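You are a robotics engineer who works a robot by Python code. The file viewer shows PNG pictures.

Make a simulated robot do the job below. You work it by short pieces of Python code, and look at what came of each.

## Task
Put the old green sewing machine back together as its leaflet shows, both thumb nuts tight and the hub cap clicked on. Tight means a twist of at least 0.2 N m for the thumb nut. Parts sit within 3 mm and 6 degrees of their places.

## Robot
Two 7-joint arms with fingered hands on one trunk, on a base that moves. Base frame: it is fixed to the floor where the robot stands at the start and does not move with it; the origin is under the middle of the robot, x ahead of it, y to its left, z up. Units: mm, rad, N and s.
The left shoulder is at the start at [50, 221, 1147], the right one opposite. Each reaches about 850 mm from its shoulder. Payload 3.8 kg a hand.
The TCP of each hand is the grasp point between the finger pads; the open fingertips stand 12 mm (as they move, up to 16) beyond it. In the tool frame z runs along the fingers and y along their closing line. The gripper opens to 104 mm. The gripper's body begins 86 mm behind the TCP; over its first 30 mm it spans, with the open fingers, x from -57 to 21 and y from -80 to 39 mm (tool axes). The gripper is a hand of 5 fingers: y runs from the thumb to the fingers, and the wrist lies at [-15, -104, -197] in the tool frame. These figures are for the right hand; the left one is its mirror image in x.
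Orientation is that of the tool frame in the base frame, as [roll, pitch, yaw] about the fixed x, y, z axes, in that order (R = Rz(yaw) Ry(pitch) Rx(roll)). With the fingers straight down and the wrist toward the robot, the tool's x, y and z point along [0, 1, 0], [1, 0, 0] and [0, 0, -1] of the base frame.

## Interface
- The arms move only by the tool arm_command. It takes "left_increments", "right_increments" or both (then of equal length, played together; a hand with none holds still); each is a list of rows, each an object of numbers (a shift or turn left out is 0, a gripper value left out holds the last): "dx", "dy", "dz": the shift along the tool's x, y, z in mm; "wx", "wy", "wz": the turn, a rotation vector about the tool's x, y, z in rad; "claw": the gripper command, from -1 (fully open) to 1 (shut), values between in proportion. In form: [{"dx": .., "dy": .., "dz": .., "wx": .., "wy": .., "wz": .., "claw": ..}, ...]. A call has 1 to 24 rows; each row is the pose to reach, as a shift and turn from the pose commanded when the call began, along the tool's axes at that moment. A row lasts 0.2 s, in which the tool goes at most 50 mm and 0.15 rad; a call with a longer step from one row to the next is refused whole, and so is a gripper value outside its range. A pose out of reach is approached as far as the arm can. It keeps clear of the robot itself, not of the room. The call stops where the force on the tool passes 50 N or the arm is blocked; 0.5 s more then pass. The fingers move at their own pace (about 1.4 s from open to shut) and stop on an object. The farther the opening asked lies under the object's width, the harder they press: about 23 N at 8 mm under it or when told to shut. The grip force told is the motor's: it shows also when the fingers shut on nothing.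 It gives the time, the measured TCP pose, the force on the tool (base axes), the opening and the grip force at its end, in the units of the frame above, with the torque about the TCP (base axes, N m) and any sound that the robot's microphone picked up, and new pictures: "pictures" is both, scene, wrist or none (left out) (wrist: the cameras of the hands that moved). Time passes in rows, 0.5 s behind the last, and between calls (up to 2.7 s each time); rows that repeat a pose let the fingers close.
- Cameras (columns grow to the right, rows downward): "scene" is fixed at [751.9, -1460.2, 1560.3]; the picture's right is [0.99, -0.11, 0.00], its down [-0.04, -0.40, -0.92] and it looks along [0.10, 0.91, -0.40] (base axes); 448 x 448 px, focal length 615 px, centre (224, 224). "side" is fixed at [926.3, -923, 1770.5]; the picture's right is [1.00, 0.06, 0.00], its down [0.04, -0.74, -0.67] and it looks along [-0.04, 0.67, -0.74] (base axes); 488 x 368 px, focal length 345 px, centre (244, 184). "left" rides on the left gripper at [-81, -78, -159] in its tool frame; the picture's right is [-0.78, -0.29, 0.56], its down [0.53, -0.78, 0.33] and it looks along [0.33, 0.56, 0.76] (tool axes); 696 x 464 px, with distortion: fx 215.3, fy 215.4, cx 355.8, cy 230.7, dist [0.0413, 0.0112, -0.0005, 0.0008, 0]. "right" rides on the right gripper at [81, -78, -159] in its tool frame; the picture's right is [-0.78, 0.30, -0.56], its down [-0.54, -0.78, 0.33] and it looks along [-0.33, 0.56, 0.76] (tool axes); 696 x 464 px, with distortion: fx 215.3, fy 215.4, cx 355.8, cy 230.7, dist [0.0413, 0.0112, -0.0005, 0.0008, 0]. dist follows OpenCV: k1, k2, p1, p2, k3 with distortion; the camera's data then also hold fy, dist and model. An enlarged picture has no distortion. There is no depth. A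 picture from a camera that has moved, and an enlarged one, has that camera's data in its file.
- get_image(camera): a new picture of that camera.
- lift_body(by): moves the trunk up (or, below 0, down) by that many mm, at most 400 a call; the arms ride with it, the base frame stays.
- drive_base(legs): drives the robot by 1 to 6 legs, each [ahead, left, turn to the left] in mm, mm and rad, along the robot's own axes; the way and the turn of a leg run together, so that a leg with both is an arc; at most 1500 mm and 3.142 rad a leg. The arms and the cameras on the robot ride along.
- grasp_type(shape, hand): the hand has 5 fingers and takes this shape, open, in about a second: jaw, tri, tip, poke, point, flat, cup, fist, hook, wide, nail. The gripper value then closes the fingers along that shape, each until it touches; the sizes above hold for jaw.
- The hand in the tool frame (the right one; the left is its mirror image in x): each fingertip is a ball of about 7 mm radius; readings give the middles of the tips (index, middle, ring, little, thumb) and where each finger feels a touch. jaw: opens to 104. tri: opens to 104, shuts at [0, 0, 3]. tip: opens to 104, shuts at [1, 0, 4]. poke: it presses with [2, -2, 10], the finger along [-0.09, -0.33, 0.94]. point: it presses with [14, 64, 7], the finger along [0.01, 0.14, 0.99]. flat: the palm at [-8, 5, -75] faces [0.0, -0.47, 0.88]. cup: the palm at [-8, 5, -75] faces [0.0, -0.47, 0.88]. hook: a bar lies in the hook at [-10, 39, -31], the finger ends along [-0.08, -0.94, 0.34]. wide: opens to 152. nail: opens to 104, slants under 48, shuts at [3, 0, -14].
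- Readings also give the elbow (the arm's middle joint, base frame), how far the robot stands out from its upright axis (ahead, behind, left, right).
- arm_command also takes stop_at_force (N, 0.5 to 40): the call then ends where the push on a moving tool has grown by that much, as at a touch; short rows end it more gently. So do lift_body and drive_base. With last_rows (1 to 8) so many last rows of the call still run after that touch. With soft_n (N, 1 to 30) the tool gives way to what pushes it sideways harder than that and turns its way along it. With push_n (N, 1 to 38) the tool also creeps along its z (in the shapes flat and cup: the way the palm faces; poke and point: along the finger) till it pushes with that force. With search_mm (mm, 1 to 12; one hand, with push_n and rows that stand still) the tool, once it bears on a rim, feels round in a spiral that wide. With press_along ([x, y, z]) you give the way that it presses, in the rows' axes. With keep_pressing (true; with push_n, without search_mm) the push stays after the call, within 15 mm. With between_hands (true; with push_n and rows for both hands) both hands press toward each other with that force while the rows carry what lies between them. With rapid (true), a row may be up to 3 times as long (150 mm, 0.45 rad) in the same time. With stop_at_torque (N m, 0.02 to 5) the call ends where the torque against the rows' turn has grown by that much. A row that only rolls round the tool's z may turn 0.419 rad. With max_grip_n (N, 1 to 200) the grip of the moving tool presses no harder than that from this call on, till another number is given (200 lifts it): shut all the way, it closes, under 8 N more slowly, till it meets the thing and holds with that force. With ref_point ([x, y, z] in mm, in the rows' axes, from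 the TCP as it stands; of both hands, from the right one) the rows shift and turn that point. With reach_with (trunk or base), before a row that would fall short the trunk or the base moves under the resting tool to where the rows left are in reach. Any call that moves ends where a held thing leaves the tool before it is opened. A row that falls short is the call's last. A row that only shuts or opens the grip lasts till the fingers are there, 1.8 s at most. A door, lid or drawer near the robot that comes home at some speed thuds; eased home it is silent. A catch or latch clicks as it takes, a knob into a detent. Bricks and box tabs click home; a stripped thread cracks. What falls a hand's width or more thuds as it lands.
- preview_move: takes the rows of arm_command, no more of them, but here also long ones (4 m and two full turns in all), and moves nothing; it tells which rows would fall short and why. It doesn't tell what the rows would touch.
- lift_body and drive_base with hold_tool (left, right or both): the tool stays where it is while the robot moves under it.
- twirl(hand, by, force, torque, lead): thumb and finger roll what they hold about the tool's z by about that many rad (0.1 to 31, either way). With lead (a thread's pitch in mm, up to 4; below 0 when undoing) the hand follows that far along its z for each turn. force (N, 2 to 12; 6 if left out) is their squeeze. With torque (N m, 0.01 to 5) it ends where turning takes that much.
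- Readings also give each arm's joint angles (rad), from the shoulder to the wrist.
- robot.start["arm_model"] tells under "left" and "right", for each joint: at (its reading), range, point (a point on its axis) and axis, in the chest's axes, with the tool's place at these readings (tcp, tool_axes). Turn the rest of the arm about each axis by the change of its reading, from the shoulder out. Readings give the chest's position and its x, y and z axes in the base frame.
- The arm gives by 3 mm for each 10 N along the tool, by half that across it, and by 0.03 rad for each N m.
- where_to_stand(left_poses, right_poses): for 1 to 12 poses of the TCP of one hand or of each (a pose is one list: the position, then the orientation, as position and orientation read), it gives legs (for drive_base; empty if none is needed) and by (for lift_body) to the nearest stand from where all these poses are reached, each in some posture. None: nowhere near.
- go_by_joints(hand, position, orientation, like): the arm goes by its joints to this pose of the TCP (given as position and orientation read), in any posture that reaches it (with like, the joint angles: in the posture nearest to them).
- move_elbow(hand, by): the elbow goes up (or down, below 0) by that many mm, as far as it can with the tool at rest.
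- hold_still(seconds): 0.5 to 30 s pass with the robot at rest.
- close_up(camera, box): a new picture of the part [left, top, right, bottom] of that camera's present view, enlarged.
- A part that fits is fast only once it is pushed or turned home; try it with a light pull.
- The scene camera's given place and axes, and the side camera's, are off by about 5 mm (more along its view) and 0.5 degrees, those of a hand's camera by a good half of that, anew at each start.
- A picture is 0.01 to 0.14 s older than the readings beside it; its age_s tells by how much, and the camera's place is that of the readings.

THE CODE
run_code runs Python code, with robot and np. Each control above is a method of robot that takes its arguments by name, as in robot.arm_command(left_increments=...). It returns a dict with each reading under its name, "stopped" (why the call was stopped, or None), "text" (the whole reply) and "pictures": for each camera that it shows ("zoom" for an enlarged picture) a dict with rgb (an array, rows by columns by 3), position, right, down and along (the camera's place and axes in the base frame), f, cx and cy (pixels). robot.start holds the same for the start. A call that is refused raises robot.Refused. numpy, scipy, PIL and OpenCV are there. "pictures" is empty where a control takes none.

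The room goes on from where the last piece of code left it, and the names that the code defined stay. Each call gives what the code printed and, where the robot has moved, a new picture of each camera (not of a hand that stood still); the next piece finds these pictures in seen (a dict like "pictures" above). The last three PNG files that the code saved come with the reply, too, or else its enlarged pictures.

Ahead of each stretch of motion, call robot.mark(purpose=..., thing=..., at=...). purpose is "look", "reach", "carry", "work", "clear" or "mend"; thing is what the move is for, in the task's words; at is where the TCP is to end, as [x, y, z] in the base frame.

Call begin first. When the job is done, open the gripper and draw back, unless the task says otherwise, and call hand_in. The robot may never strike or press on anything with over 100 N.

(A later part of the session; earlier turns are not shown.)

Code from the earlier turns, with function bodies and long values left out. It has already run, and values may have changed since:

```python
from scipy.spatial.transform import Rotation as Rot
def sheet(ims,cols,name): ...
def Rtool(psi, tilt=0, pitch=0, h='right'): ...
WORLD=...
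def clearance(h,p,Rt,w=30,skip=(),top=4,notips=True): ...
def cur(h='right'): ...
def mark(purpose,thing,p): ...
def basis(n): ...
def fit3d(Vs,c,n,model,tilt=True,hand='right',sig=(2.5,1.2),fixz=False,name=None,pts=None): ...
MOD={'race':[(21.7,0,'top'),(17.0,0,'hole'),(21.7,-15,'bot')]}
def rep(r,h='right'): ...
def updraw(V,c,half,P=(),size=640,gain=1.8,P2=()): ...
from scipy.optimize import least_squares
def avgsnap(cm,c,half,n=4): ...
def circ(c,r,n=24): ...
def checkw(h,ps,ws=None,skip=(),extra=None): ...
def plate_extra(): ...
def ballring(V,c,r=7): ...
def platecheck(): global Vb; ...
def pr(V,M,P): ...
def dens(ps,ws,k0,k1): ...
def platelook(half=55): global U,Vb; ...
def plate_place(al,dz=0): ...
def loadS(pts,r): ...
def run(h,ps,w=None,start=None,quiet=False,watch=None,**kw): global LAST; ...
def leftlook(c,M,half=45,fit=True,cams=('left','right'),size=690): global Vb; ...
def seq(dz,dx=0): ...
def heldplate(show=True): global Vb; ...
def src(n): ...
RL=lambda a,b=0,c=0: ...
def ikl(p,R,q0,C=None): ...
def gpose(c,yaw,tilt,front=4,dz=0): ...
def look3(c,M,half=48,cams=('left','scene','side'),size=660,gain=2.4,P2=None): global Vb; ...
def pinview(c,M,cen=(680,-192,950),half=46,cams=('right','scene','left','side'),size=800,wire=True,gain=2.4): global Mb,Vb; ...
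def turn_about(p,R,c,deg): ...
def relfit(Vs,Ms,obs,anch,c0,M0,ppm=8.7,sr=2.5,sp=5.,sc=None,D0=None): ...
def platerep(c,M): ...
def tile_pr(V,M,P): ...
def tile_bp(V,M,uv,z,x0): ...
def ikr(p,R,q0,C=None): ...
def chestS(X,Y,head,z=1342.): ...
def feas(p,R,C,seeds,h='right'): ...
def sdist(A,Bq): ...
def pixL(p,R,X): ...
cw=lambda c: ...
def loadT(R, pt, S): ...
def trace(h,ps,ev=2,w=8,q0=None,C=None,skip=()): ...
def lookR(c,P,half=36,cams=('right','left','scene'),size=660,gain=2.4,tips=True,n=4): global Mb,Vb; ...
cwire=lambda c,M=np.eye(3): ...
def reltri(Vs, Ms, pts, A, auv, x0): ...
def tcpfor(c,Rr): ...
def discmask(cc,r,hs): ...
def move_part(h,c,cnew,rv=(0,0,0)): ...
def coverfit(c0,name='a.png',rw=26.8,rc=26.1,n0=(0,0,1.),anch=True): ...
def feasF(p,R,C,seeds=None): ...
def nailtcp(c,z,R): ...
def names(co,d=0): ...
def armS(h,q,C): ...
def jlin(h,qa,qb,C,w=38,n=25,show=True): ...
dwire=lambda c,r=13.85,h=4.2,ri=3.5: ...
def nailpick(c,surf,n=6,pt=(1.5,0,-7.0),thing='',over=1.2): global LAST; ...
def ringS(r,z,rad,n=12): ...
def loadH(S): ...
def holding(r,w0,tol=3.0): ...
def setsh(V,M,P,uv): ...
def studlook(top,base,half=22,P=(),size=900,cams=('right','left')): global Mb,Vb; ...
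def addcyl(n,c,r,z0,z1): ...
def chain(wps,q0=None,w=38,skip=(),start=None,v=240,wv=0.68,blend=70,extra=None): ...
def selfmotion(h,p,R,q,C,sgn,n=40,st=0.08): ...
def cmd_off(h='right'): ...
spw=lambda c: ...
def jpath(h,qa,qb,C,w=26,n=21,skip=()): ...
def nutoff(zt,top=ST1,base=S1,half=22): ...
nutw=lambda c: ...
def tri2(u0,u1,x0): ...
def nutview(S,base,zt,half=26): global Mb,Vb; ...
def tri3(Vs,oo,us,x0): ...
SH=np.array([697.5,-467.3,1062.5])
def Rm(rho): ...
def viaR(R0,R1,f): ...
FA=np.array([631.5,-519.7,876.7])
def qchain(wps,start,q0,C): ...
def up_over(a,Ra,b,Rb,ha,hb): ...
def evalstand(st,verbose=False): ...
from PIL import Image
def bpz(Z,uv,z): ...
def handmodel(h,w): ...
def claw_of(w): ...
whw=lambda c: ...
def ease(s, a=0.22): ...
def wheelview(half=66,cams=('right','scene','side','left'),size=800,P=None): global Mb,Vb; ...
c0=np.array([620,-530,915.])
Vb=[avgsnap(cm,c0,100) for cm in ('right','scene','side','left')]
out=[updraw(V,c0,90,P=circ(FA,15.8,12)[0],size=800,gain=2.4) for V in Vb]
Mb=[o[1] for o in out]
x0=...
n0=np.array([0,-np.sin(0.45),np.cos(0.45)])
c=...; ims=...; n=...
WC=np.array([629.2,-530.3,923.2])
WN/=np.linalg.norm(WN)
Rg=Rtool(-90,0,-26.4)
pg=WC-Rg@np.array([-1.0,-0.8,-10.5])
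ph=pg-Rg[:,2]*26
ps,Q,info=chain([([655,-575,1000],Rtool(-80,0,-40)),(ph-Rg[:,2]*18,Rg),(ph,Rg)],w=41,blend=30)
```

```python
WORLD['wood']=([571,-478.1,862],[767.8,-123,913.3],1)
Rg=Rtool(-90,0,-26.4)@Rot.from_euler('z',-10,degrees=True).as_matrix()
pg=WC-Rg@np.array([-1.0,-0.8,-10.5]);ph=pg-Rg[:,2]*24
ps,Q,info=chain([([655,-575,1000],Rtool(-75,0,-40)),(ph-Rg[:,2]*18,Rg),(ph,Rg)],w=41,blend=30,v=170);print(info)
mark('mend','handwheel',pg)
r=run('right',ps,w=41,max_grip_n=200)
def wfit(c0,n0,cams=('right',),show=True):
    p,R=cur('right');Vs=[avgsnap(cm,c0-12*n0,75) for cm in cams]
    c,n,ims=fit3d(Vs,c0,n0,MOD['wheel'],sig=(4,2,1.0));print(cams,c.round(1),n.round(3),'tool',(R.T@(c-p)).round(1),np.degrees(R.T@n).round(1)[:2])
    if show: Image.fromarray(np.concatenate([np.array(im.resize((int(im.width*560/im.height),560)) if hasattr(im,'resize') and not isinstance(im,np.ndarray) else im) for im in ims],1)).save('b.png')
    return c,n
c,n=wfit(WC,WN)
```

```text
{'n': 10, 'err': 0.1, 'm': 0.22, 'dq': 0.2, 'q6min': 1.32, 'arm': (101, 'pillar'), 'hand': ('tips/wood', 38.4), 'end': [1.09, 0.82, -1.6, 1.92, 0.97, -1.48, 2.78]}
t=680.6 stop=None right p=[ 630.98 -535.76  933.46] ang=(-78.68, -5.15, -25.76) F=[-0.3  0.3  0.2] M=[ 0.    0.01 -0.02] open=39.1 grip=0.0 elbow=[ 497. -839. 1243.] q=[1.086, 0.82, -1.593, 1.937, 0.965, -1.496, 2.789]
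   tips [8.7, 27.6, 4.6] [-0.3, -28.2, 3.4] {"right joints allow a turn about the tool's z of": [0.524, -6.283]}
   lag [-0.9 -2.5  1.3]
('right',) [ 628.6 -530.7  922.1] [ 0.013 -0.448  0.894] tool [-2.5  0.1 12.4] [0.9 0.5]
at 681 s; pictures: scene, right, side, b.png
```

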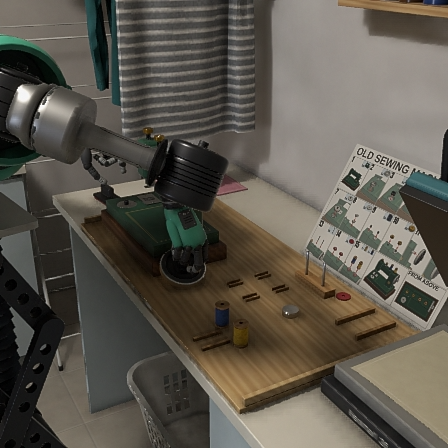

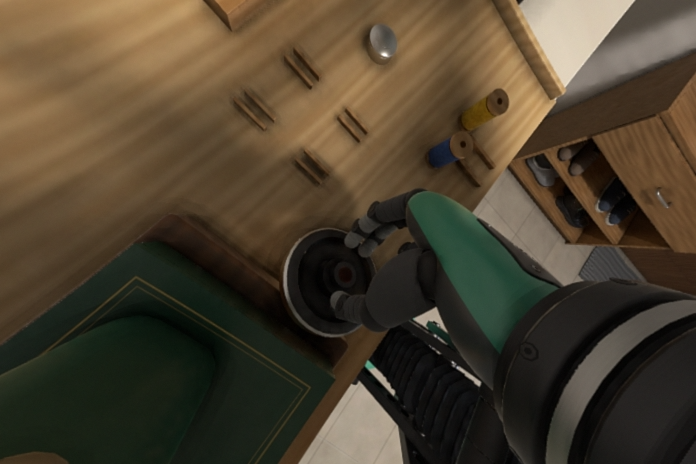

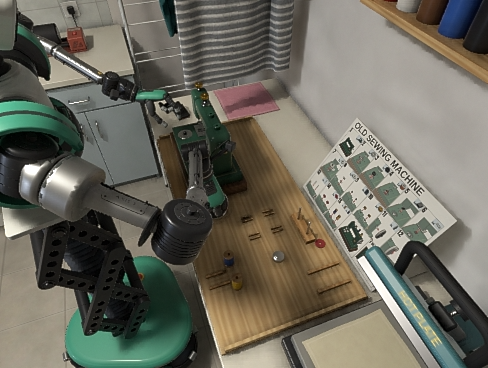

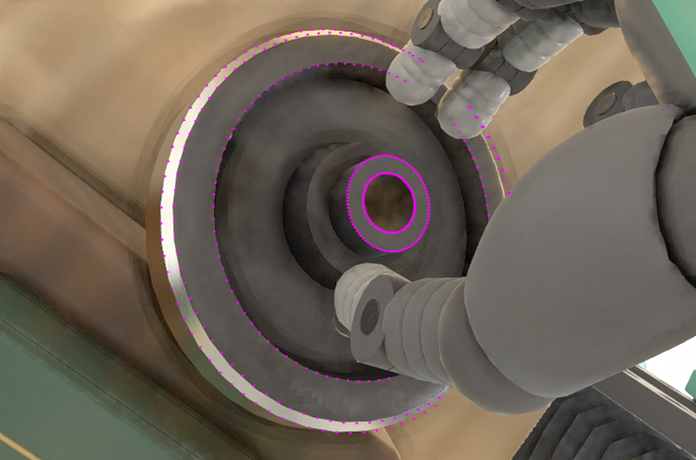

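```python
rows=[{'dx':-1.0,'dy':0.3,'dz':float(z)} for z in (4,9,14,17,19,20,21,22,23,24)]
r=robot.arm_command(right_increments=rows,stop_at_force=2.5);LAST=r;rep(r,'right')
if r['stopped']:
    r=robot.arm_command(right_increments=[{'claw':1.0}]*8,push_n=2,max_grip_n=200);LAST=r;rep(r,'right');print(r['right_fingertips'])
c,n=wfit(WC,WN,cams=('right',))
c2,n2=wfit(WC,WN,cams=('scene','left'))
```

```text
t=682.9 stop=stopped in row 9 (right hand): the force on the tool changed by as much as was asked; the commanded pose now lies on the row's line, as far along as the tool got right p=[ 630.03 -526.83  915.4 ] ang=(-78.69, -5.11, -25.73) F=[-0.  -0.3  1.6] M=[0.05 0.02 0.  ] open=40.5 grip=0.0 elbow=[ 504. -827. 1234.] q=[1.054, 0.777, -1.604, 1.888, 0.934, -1.473, 2.8]
   tips [8.7, 27.6, 4.6] [-0.3, -28.2, 3.4] {'right_touch': [None, [-9.2, 36.9, 4.7], None, None, [4.1, -32.2, 12.2]], "right joints allow a turn about the tool's z of": [0.698, -2.094], 'stopped in row 9 (right hand)': "the force on the tool changed by as much as was asked; the commanded pose now lies on the row's line, as far along as the tool got"}
   lag [-1.4 -2.8  0.5]
t=686.2 stop=None right p=[ 629.15 -527.87  914.92] ang=(-78.9, -4.9, -25.74) F=[ 0.5 -1.8  1.5] M=[ 0.03  0.04 -0.08] open=23.6 grip=23.4 elbow=[ 504. -827. 1234.] q=[1.052, 0.773, -1.604, 1.885, 0.934, -1.477, 2.801]
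   tips [9.2, 16.4, 4.2] [1.3, -23.8, 3.0] {'right_mean force': [1.12, -2.19, 0.87], 'right_touch': [[7.5, 13.5, 4.5], [-7.7, 13.9, 5.0], None, None, [-0.2, -19.2, 2.9]], "right joints allow a turn about the tool's z of": [0.698, -2.094]}
   lag [-0.8 -0.7  0.2]
[[9.2, 16.4, 4.2], [-7.5, 18.2, 4.1], [-24.8, -5.3, -65.6], [-37.4, -4.8, -70.8], [1.3, -23.8, 3.0]]
('right',) [ 628.6 -528.6  921. ] [-0.042 -0.409  0.911] tool [-0.2 -2.1 -5.8] [-2.  -2.4]
('scene', 'left') [ 628.  -529.3  922.7] [-0.009 -0.433  0.901] tool [-0.7 -2.3 -7.6] [-0.4 -0.6]
Traceback (most recent call last):
  File "code360", line 7, in <module>
    c2,n2=wfit(WC,WN,cams=('scene','left'))
          ~~~~^^^^^^^^^^^^^^^^^^^^^^^^^^^^^
  File "code359", line 11, in wfit
    if show: Image.fromarray(np.concatenate([np.array(im.resize((int(im.width*560/im.height),560)) if hasattr(im,'resize') and not isinstance(im,np.ndarray) else im) for im in ims],1)).save('b.png')
                             ~~~~~~~~~~~~~~^^^^^^^^^^^^^^^^^^^^^^^^^^^^^^^^^^^^^^^^^^^^^^^^^^^^^^^^^^^^^^^^^^^^^^^^^^^^^^^^^^^^^^^^^^^^^^^^^^^^^^^^^^^^^^^^^^^^^^^^^^^^^^^^^^^^^^^^^^^^
ValueError: all the input array dimensions except for the concatenation axis must match exactly, but along dimension 0, the array at index 0 has size 448 and the array at index 1 has size 460
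at 686 s; pictures: scene, right, side, b.png
```

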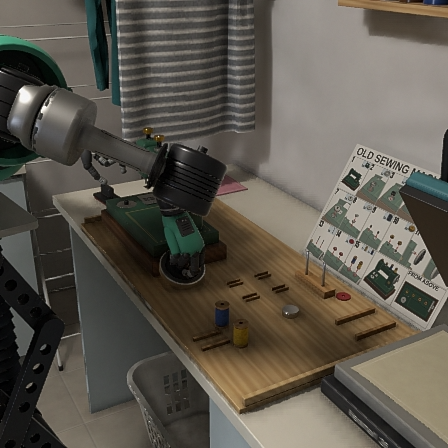

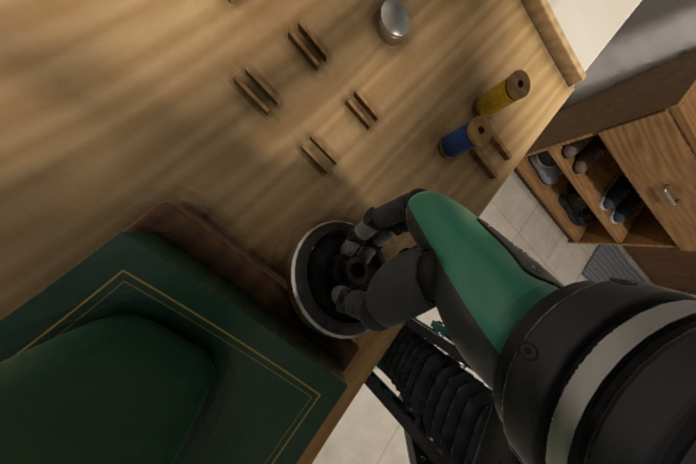

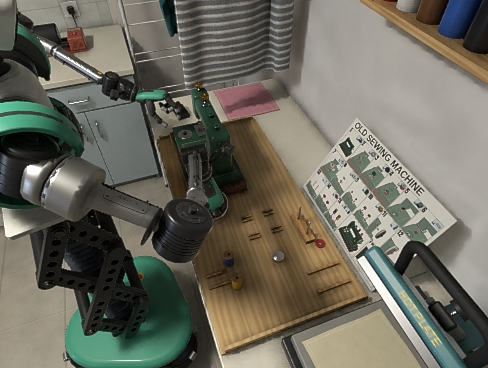

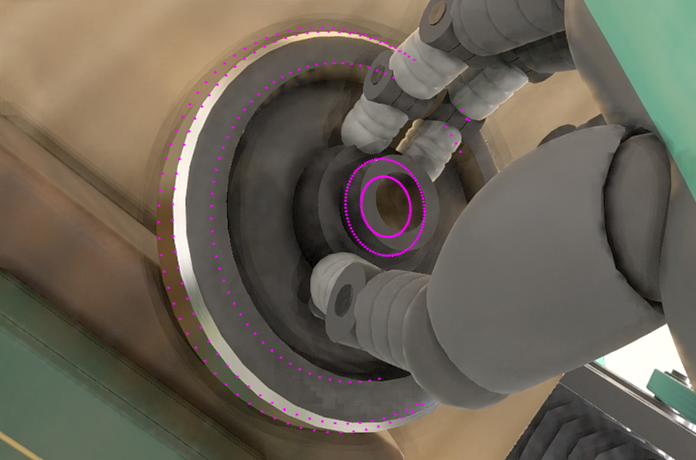

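```python
def wfit(c0,n0,cams=('right',),show=True,sig=(2.5,1.5,1.0)):
    p,R=cur('right');Vs=[avgsnap(cm,c0-12*n0,75) for cm in cams]
    c,n,ims=fit3d(Vs,c0,n0,MOD['wheel'],sig=sig);print(cams,c.round(1),n.round(3),'tool',(R.T@(c-p)).round(1),np.degrees(R.T@n).round(1)[:2])
    if show:
        ims=[np.array(i) for i in ims];h=max(i.shape[0] for i in ims);Image.fromarray(np.concatenate([np.pad(i,((0,h-i.shape[0]),(0,0),(0,0))) for i in ims],1)).save('b.png')
    return c,n
p,R=cur('right')
c,n=wfit(p+R@np.array([-2,-1.5,-8.3]),-R[:,2])
# wheel path: lower inner edge E, lean angle al
ct=R.T@(np.array([628.6,-530.0,923.0])-p);print('hub in tool',ct.round(1))
al0=26.2
def wpose(al,X,Ey,Ez):
    a=np.radians(al);u=np.array([0,np.cos(a),np.sin(a)]);n=np.array([0,-np.sin(a),np.cos(a)]);hub=np.array([X,Ey,Ez])+51*u+32*n
    Rn=Rot.from_euler('x',al-al0,degrees=True).as_matrix()@R;return hub-Rn@ct,Rn,hub,n
print(wpose(al0,628.6,-561.6,871.8)[2].round(1))
kn=np.array([[al0,628.6,-561.6,871.8],[31,628,-562,876],[42,622,-560,878],[54,613,-545,879],[66,608,-515,879],[73,607,-496,877.5],[74,607,-493.5,875.5]])
tt=np.linspace(0,1,len(kn));from scipy.interpolate import PchipInterpolator
f=PchipInterpolator(tt,kn);N=20;u=ease(np.arange(1,N+1)/N,0.15)
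P_=[wpose(*f(x)) for x in u];ps=[(a[0],a[1]) for a in P_]
th=np.linspace(0,2*np.pi,48,endpoint=False)
WS=np.concatenate([np.c_[ct[0]+rr*np.cos(th),ct[1]+rr*np.sin(th),np.full(48,ct[2]+zz),np.full(48,3.)] for rr,zz in((49.3,29),(49.3,15),(43,29),(36,29),(28,29),(20,29),(10,29))])
hc=checkw('right',ps,None,skip=('board','table'),extra=WS);print([clearance('right',a,b,24,top=1)[0] for a,b in ps[::4]])
```

```text
('right',) [ 627.1 -531.7  922.9] [ 0.021 -0.447  0.894] tool [-2.  -0.4 -8.8] [1.2 0.6]
hub in tool [-0.3 -1.7 -8.2]
[ 628.6 -530.   923. ]
20 rows; hand [0, 2, 5, 10, 14, 17, 18, 17, 13, 8, 2, 3, 3, 3, 5, 4, 4, 3, 3, 3] ('load/wood', 0.5) arm (87, 'pillar') ikerr 0.0 margin 0.2 end [ 0.8   1.13 -1.52  1.94  1.36 -0.5   2.31]
  steps 8 0.083 every row is in reach
[('tips/feltA', 21.6), ('tips/feltA', 29.3), ('tips/feltA', 33.7), ('index/feltA', 30.0), ('tips/wood', 19.3)]
at 686 s; pictures: scene, side, b.png
```

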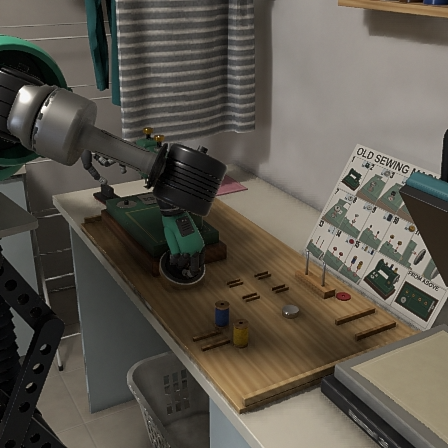

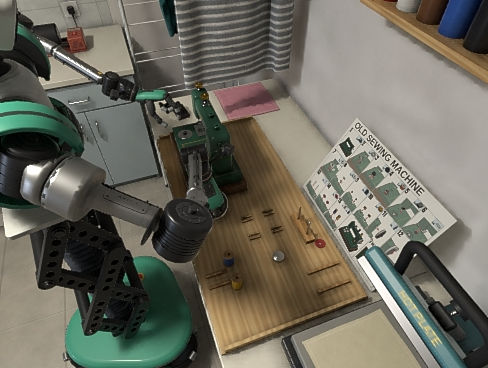

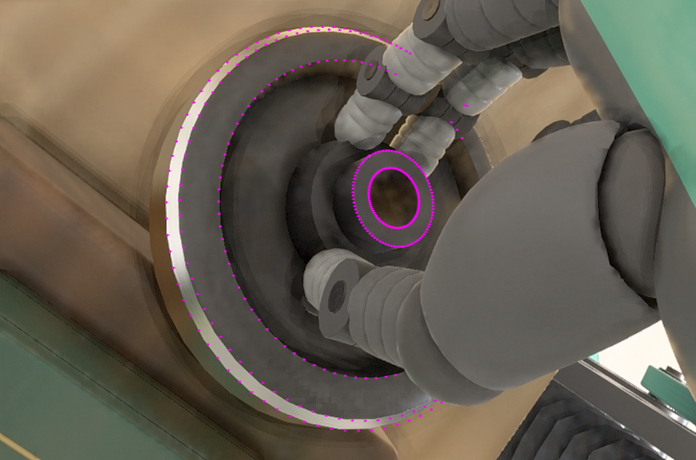

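```python
mark('mend','handwheel',ps[-1][0])
psW=ps;k=10
r=run('right',psW[:k]);print(r['right_fingertips'],f(u[k-1]).round(1))
p,R=cur('right')
c,n=wfit(p+R@np.array([-2,-0.4,-8.0]),-R[:,2])
```

```text
t=688.7 stop=None right p=[ 613.74 -533.32  932.88] ang=(-72.49, -14.73, -54.09) F=[ 0.9  0.3 -5.1] M=[-0.07 -0.04 -0.01] open=20.5 grip=23.1 elbow=[ 435. -909. 1256.] q=[0.888, 1.134, -1.499, 2.042, 1.072, -0.878, 2.601]
   tips [8.5, 16.5, 3.8] [-0.2, -23.8, 2.7] {'right_touch': [[7.3, 13.5, 4.3], [-5.4, 15.5, 4.2], None, None, [-1.8, -19.4, 2.6]], "right joints allow a turn about the tool's z of": [1.92, -1.396]}
   lag [-1.3 -1.   0.4]
[[8.5, 16.5, 3.8], [-7.1, 18.9, 4.9], [-24.8, -5.3, -65.6], [-37.4, -4.8, -70.8], [-0.2, -23.8, 2.7]] [  55.4  612.3 -542.4  879. ]
('right',) [ 610.3 -540.   937.6] [ 0.025 -0.826  0.562] tool [-3.3 -0.7 -8.2] [1.8 0.6]
at 689 s; pictures: scene, right, side, b.png
```

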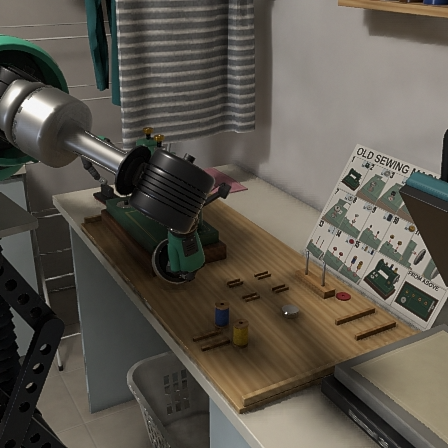

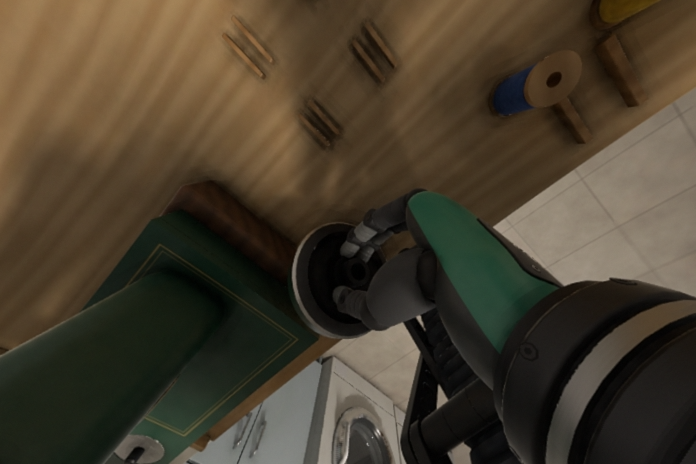

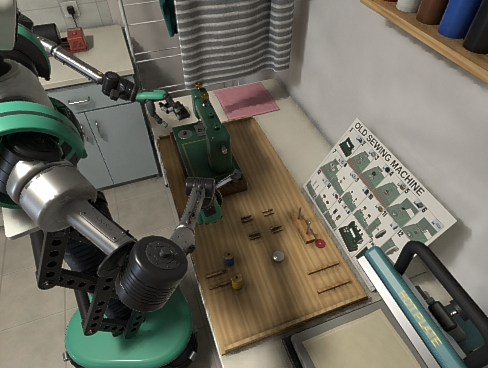

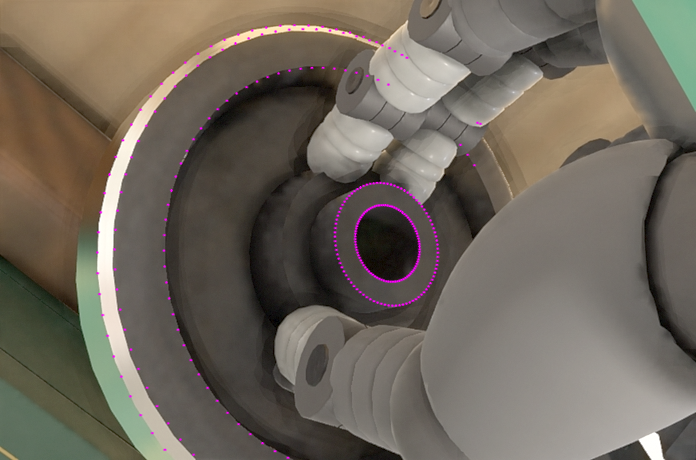

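```python
p,R=cur('right')
ct=np.array([-1.9,-1.2,-8.2]);hub0=p+R@ct
R1=Rm(90)
hub1=np.array([697.5,-492-32,947.])
N=17;u=ease(np.arange(1,N+1)/N,0.2)
ps=[]
for x in u:
    Rr=viaR(R,R1,min(1,x/0.9));hb=hub0+(hub1-hub0)*np.array([x,x**1.5,np.sqrt(x)]);ps.append((hb-Rr@ct,Rr))
WS=np.concatenate([np.c_[ct[0]+rr*np.cos(th),ct[1]+rr*np.sin(th),np.full(48,ct[2]+zz),np.full(48,3.)] for rr,zz in((49.3,29),(49.3,15),(43,29),(36,29),(28,29),(20,29),(10,29))])
hc=checkw('right',ps,None,extra=WS);print([clearance('right',a,b,24,top=1)[0] for a,b in ps[::4]])
if min(c[1] for c in hc)>2:
    mark('carry','handwheel',SH+[0,7,0])
    r=run('right',ps);print(r['right_fingertips'])
    p,R=cur('right');c,n=wfit(p+R@np.array([-2.5,-0.5,-8.2]),-R[:,2])
```

```text
17 rows; hand [6, 7, 6, 5, 6, 7, 8, 10, 12, 15, 17, 19, 17, 15, 14, 14, 13] ('load/feltA', 5.6) arm (106, 'blue') ikerr 0.0 margin 0.41 end [ 0.7   0.94 -1.23  1.43  2.2  -0.78  1.56]
  steps 7 0.054 every row is in reach
[('tips/feltA', 33.2), ('tips/feltA', 35.9), ('index/board', 33.2), ('index/rail3', 24.7), ('middle/rail3', 23.3)]
t=690.3 stop=stopped in row 7 (right hand): the held thing left the tool; the commanded pose is now the measured one right p=[ 634.84 -529.39  939.74] ang=(-72.85, -15.14, -64.1) F=[-0.2 -0.1 -0.9] M=[-0.01 -0.04  0.02] open=1.5 grip=23.1 elbow=[ 433. -910. 1253.] q=[0.864, 1.141, -1.459, 1.922, 1.356, -0.728, 2.358]
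   tips [8.2, 5.3, 3.0] [3.3, -2.3, -0.4] {"right joints allow a turn about the tool's z of": [1.92, -6.283], 'stopped in row 7 (right hand)': 'the held thing left the tool; the commanded pose is now the measured one'}
   lag [-1.5 -2.2 -0.4]
[[8.2, 5.3, 3.0], [-8.6, -4.3, -1.2], [-24.8, -5.3, -65.6], [-37.4, -4.8, -70.8], [3.3, -2.3, -0.4]]
('right',) [ 633.1 -537.1  942.9] [ 0.022 -0.888  0.46 ] tool [-1.8  0.1 -8.3] [ 1.2 -2.3]
at 690 s; pictures: scene, right, side, b.png
```

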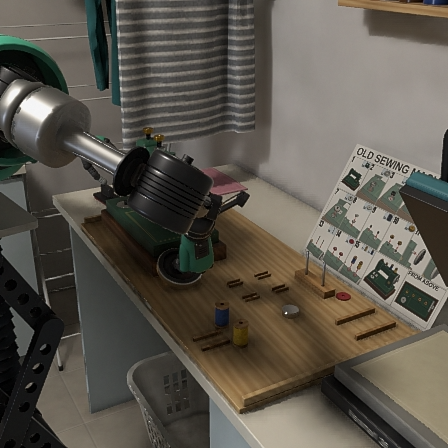

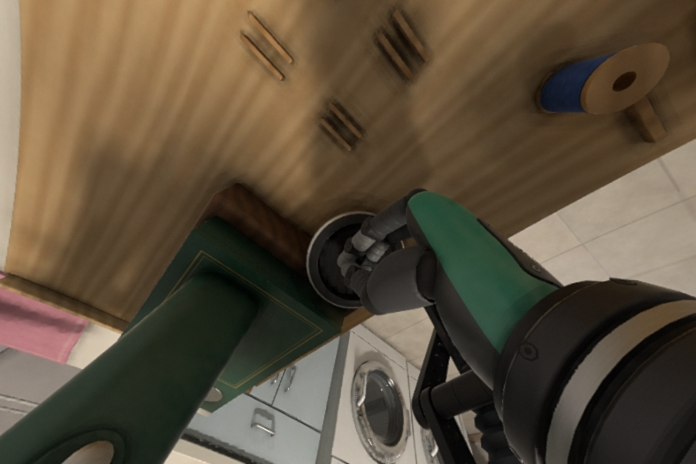

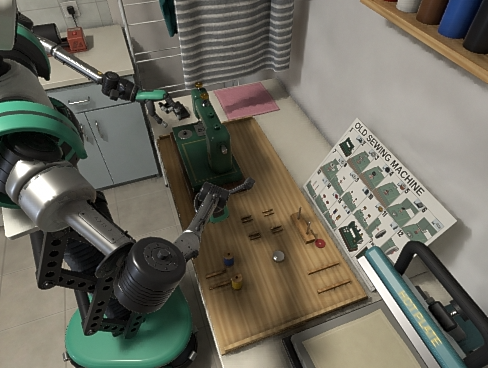

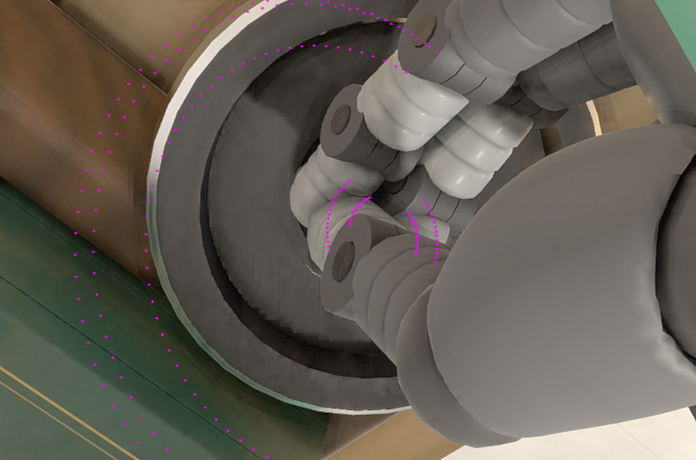

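```python
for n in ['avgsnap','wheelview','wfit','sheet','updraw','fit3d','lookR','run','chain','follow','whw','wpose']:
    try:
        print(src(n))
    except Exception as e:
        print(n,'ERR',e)
print(cur('right'))
```

```text
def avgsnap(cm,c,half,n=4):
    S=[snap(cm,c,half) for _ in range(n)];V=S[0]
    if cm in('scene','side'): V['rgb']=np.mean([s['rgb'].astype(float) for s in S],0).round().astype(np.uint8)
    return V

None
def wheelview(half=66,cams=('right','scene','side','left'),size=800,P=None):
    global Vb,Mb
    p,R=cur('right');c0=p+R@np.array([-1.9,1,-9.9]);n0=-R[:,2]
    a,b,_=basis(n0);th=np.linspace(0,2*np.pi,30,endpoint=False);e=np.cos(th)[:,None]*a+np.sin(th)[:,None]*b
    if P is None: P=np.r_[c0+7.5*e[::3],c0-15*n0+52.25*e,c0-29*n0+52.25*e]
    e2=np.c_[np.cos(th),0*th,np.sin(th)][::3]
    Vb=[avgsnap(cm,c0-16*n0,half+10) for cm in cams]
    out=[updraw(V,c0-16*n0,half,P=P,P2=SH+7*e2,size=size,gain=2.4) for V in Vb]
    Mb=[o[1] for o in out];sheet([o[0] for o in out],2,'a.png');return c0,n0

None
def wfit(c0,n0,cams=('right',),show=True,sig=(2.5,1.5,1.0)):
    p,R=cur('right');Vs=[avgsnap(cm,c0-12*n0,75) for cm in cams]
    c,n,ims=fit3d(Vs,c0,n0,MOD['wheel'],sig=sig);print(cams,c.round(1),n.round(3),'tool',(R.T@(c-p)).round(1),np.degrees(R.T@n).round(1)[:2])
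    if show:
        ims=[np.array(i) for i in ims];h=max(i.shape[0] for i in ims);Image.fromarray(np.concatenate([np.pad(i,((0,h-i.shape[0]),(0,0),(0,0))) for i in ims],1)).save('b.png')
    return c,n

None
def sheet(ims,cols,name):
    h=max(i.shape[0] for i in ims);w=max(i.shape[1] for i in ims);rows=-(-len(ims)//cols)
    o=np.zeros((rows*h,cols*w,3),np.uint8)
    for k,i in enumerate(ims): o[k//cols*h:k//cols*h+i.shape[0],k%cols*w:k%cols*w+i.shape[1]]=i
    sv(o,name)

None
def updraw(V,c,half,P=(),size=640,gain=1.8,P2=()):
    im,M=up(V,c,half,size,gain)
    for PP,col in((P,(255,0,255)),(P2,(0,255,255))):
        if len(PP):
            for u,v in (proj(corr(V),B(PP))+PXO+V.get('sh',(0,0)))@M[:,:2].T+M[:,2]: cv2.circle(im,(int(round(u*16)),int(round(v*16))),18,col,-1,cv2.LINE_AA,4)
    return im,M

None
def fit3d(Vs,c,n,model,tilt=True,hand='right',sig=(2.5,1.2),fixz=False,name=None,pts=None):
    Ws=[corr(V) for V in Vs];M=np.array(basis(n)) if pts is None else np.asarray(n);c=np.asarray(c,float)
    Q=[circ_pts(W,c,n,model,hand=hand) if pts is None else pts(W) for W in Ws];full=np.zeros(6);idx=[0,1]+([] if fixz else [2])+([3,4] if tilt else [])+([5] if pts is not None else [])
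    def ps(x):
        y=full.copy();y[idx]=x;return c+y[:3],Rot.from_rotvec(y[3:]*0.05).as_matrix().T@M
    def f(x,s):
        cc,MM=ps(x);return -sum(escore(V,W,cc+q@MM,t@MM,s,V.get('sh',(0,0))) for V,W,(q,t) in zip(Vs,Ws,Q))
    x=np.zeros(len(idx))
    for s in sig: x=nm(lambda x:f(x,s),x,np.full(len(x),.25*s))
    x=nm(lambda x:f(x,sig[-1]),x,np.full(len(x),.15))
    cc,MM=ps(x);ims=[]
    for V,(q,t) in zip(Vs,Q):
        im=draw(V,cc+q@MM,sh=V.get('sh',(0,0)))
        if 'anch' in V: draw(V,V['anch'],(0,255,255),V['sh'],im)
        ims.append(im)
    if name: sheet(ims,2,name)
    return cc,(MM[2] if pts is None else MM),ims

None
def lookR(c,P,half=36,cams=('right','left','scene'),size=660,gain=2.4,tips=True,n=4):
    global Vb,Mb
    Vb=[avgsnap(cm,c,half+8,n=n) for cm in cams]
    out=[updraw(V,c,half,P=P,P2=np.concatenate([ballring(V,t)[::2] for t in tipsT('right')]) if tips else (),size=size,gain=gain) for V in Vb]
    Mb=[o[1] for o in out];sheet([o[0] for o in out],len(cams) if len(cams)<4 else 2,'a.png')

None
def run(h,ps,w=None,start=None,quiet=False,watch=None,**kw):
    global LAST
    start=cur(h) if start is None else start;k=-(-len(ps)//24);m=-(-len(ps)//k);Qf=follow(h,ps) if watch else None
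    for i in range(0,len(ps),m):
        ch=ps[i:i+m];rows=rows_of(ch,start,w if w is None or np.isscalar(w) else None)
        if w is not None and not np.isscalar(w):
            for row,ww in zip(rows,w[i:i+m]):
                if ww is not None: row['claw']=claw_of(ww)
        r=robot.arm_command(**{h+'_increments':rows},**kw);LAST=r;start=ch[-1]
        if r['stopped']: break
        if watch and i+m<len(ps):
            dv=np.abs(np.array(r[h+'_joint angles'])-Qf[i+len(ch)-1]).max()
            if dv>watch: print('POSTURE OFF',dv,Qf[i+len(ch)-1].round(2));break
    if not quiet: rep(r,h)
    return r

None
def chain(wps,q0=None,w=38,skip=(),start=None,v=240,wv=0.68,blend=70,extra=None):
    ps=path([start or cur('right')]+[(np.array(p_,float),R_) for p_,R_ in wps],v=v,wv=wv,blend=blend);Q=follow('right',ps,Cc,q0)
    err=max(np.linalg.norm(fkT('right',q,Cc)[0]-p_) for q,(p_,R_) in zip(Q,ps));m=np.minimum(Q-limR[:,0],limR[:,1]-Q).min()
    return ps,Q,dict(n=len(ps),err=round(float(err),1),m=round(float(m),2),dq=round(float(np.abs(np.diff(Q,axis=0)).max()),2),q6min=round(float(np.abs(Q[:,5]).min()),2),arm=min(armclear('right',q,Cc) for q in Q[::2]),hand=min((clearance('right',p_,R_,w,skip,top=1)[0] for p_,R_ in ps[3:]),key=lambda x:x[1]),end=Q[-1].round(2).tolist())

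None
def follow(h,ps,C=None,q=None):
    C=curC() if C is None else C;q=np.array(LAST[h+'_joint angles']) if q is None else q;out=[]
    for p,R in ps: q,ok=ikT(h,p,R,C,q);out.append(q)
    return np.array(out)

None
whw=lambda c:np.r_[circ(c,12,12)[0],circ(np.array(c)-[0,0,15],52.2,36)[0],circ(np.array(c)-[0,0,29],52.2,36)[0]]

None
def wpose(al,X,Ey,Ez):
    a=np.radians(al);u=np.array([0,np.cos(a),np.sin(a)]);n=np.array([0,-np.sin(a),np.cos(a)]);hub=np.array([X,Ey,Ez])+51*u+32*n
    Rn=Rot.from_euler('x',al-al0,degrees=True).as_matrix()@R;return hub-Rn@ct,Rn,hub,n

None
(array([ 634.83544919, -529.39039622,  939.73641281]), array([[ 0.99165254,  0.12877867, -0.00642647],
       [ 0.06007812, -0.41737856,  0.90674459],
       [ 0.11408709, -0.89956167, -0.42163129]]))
at 690 s; pictures: none, as the robot has not moved
```

```python
c=np.array([620,-520,915.])
Vb=[avgsnap(cm,c,90) for cm in ('right','scene','side','left')]
out=[updraw(V,c,80,size=800,gain=2.2) for V in Vb];Mb=[o[1] for o in out]
sheet([o[0] for o in out],2,'a.png')
```

```text
at 690 s; pictures: a.png
```

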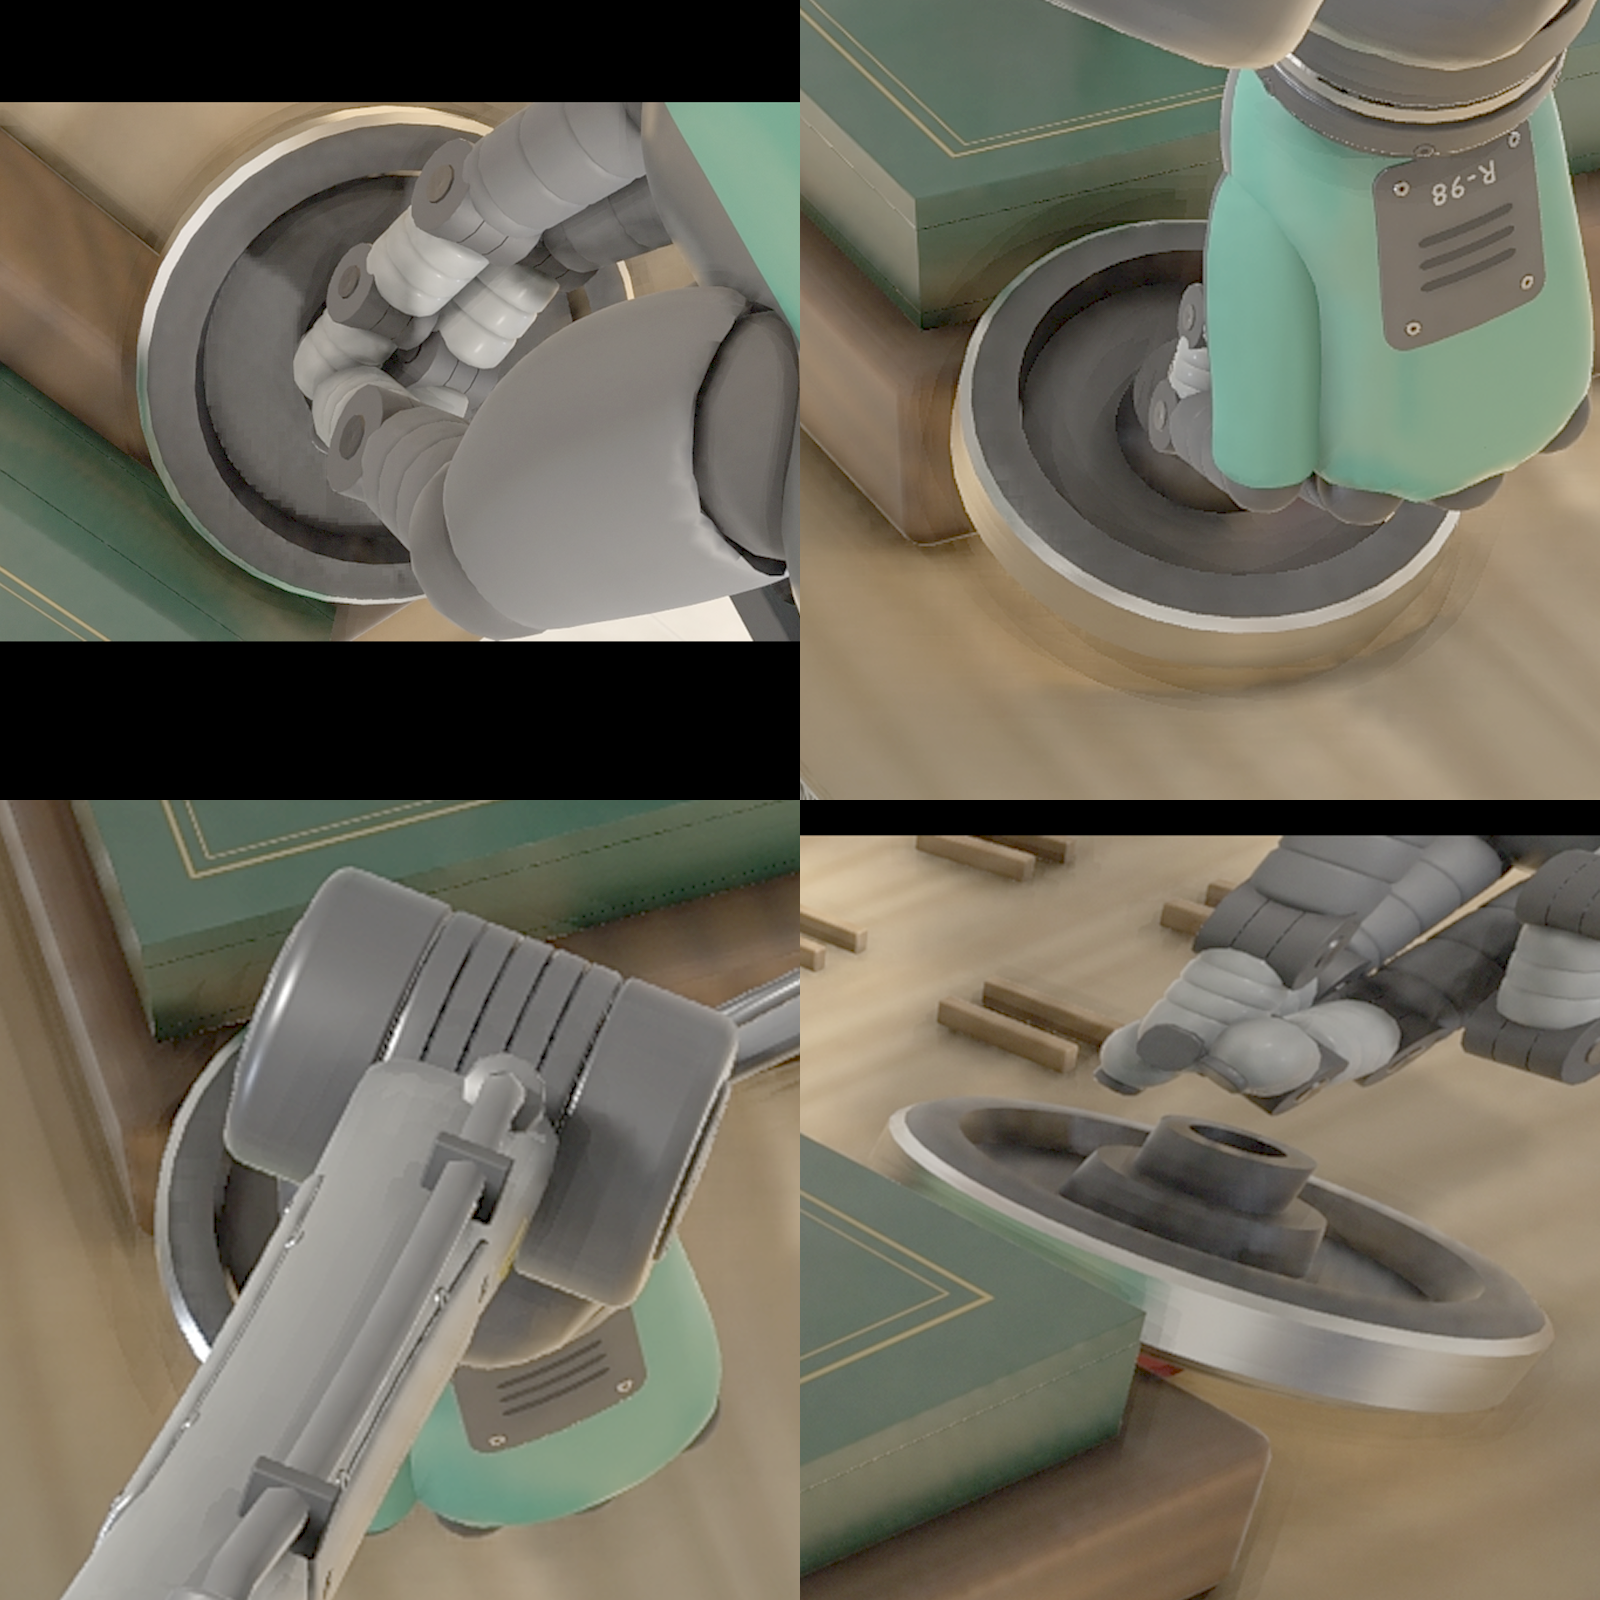

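```python
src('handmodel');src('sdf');print({k:v for k,v in WORLD.items() if k in('wood','bed','pillar','board','table','base')});print(list(WORLD))
# initial: lean 26 deg
best=[]
Vs=[Vb[0],Vb[1]]
al=26.
def wcn(al,X,Ey,Ez=872.7,yaw=0):
    a=np.radians(al);u=np.array([0,np.cos(a),np.sin(a)]);n=np.array([0,-np.sin(a),np.cos(a)]);return np.array([X,Ey,Ez])+51*u+32*n,n
for al_,X_,Ey_ in[(26,620,-561.6)]:
    c0,n0=wcn(al_,X_,Ey_);print(c0,n0)
    a,b,_=basis(n0);tt=np.linspace(0,2*np.pi,40,endpoint=False);e=np.cos(tt)[:,None]*a+np.sin(tt)[:,None]*b
    P=np.r_[c0+7.5*e[::4],c0-15*n0+52.25*e,c0-12.1*n0+41*e]
    out=[updraw(V,c,80,P=P,size=800,gain=2.2) for V in Vb];sheet([o[0] for o in out],2,'a.png')
```

```text
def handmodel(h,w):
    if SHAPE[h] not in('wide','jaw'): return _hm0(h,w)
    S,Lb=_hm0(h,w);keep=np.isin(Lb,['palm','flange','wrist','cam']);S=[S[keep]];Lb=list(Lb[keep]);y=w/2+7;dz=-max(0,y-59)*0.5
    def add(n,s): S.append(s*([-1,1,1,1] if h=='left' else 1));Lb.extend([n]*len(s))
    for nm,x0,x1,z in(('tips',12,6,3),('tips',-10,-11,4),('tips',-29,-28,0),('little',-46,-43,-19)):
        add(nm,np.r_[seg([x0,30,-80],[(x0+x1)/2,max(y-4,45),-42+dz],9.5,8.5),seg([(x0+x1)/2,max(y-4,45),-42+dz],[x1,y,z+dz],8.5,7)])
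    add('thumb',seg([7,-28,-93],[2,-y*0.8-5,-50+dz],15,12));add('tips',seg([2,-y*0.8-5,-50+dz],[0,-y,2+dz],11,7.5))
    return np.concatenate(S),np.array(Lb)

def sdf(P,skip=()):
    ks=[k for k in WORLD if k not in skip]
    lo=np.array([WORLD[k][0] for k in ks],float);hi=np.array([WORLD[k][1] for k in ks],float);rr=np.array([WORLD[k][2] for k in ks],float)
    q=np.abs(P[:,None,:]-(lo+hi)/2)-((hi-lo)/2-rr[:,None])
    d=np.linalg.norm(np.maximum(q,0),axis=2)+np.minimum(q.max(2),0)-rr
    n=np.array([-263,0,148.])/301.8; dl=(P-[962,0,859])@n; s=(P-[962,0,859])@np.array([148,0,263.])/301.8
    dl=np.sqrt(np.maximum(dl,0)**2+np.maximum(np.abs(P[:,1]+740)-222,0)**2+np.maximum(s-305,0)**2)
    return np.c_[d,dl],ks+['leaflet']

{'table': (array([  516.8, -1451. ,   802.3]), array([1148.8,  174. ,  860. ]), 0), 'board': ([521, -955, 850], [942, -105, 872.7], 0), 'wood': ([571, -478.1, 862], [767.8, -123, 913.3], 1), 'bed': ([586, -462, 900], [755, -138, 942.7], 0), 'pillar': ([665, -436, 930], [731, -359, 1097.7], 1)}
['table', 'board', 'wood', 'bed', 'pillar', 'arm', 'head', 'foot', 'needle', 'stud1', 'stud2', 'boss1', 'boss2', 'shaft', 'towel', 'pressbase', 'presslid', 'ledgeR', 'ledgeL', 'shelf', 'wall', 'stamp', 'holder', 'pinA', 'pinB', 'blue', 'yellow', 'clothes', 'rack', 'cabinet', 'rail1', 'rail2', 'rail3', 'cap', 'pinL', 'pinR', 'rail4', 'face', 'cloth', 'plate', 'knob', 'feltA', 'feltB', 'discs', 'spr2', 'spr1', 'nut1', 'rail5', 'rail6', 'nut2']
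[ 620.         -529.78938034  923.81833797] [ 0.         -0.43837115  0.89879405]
at 690 s; pictures: a.png
```

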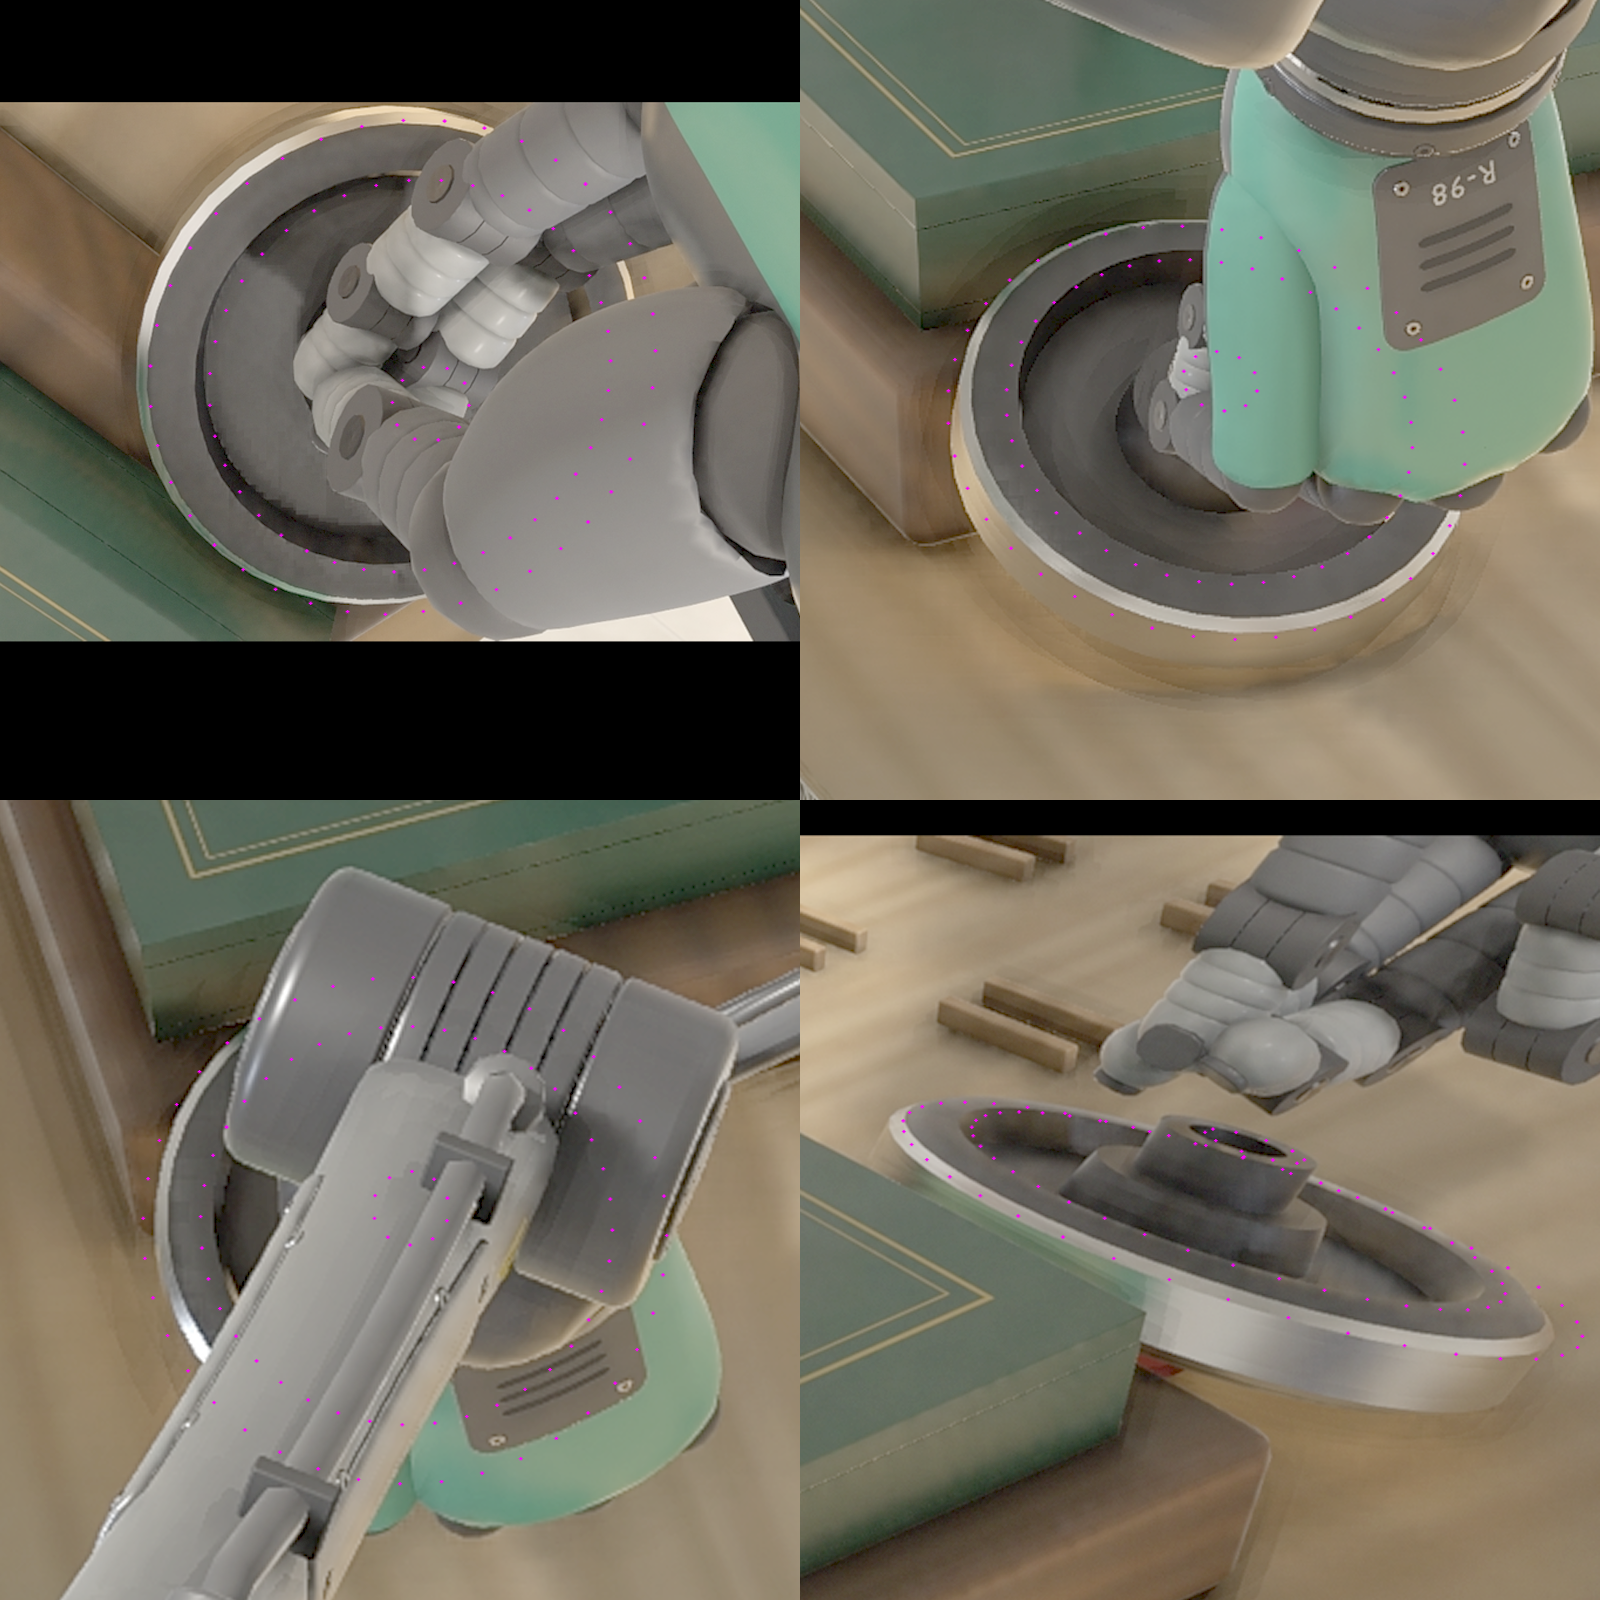

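```python
c0=np.array([622.5,-528.3,924.5])
for cams in (('right',),('scene',),('right','scene')):
    cW,nW=wfit(c0,n0,cams)
print('alpha',np.degrees(np.arccos(nW[2])))
Hb=cW-32*nW;uu=np.array([0,0,1.])-nW*nW[2];uu/=np.linalg.norm(uu);print('bottom',(Hb-51*uu).round(1),'top',(Hb+51*uu).round(1))
```

```text
('right',) [ 623.6 -529.6  924.9] [ 0.026 -0.415  0.91 ] tool [-12.9  12.    6.1] [  6.  -36.8]
('scene',) [ 625.  -523.8  921. ] [-0.004 -0.454  0.891] tool [-11.5  13.2  13. ] [  4.  -35.1]
('right', 'scene') [ 623.1 -528.5  923.2] [ 0.022 -0.431  0.902] tool [-13.5  13.    7.9] [  5.7 -36. ]
alpha 25.560845946395236
bottom [ 624.8 -560.6  872.3] top [ 620.1 -468.7  916.3]
at 690 s; pictures: b.png
```

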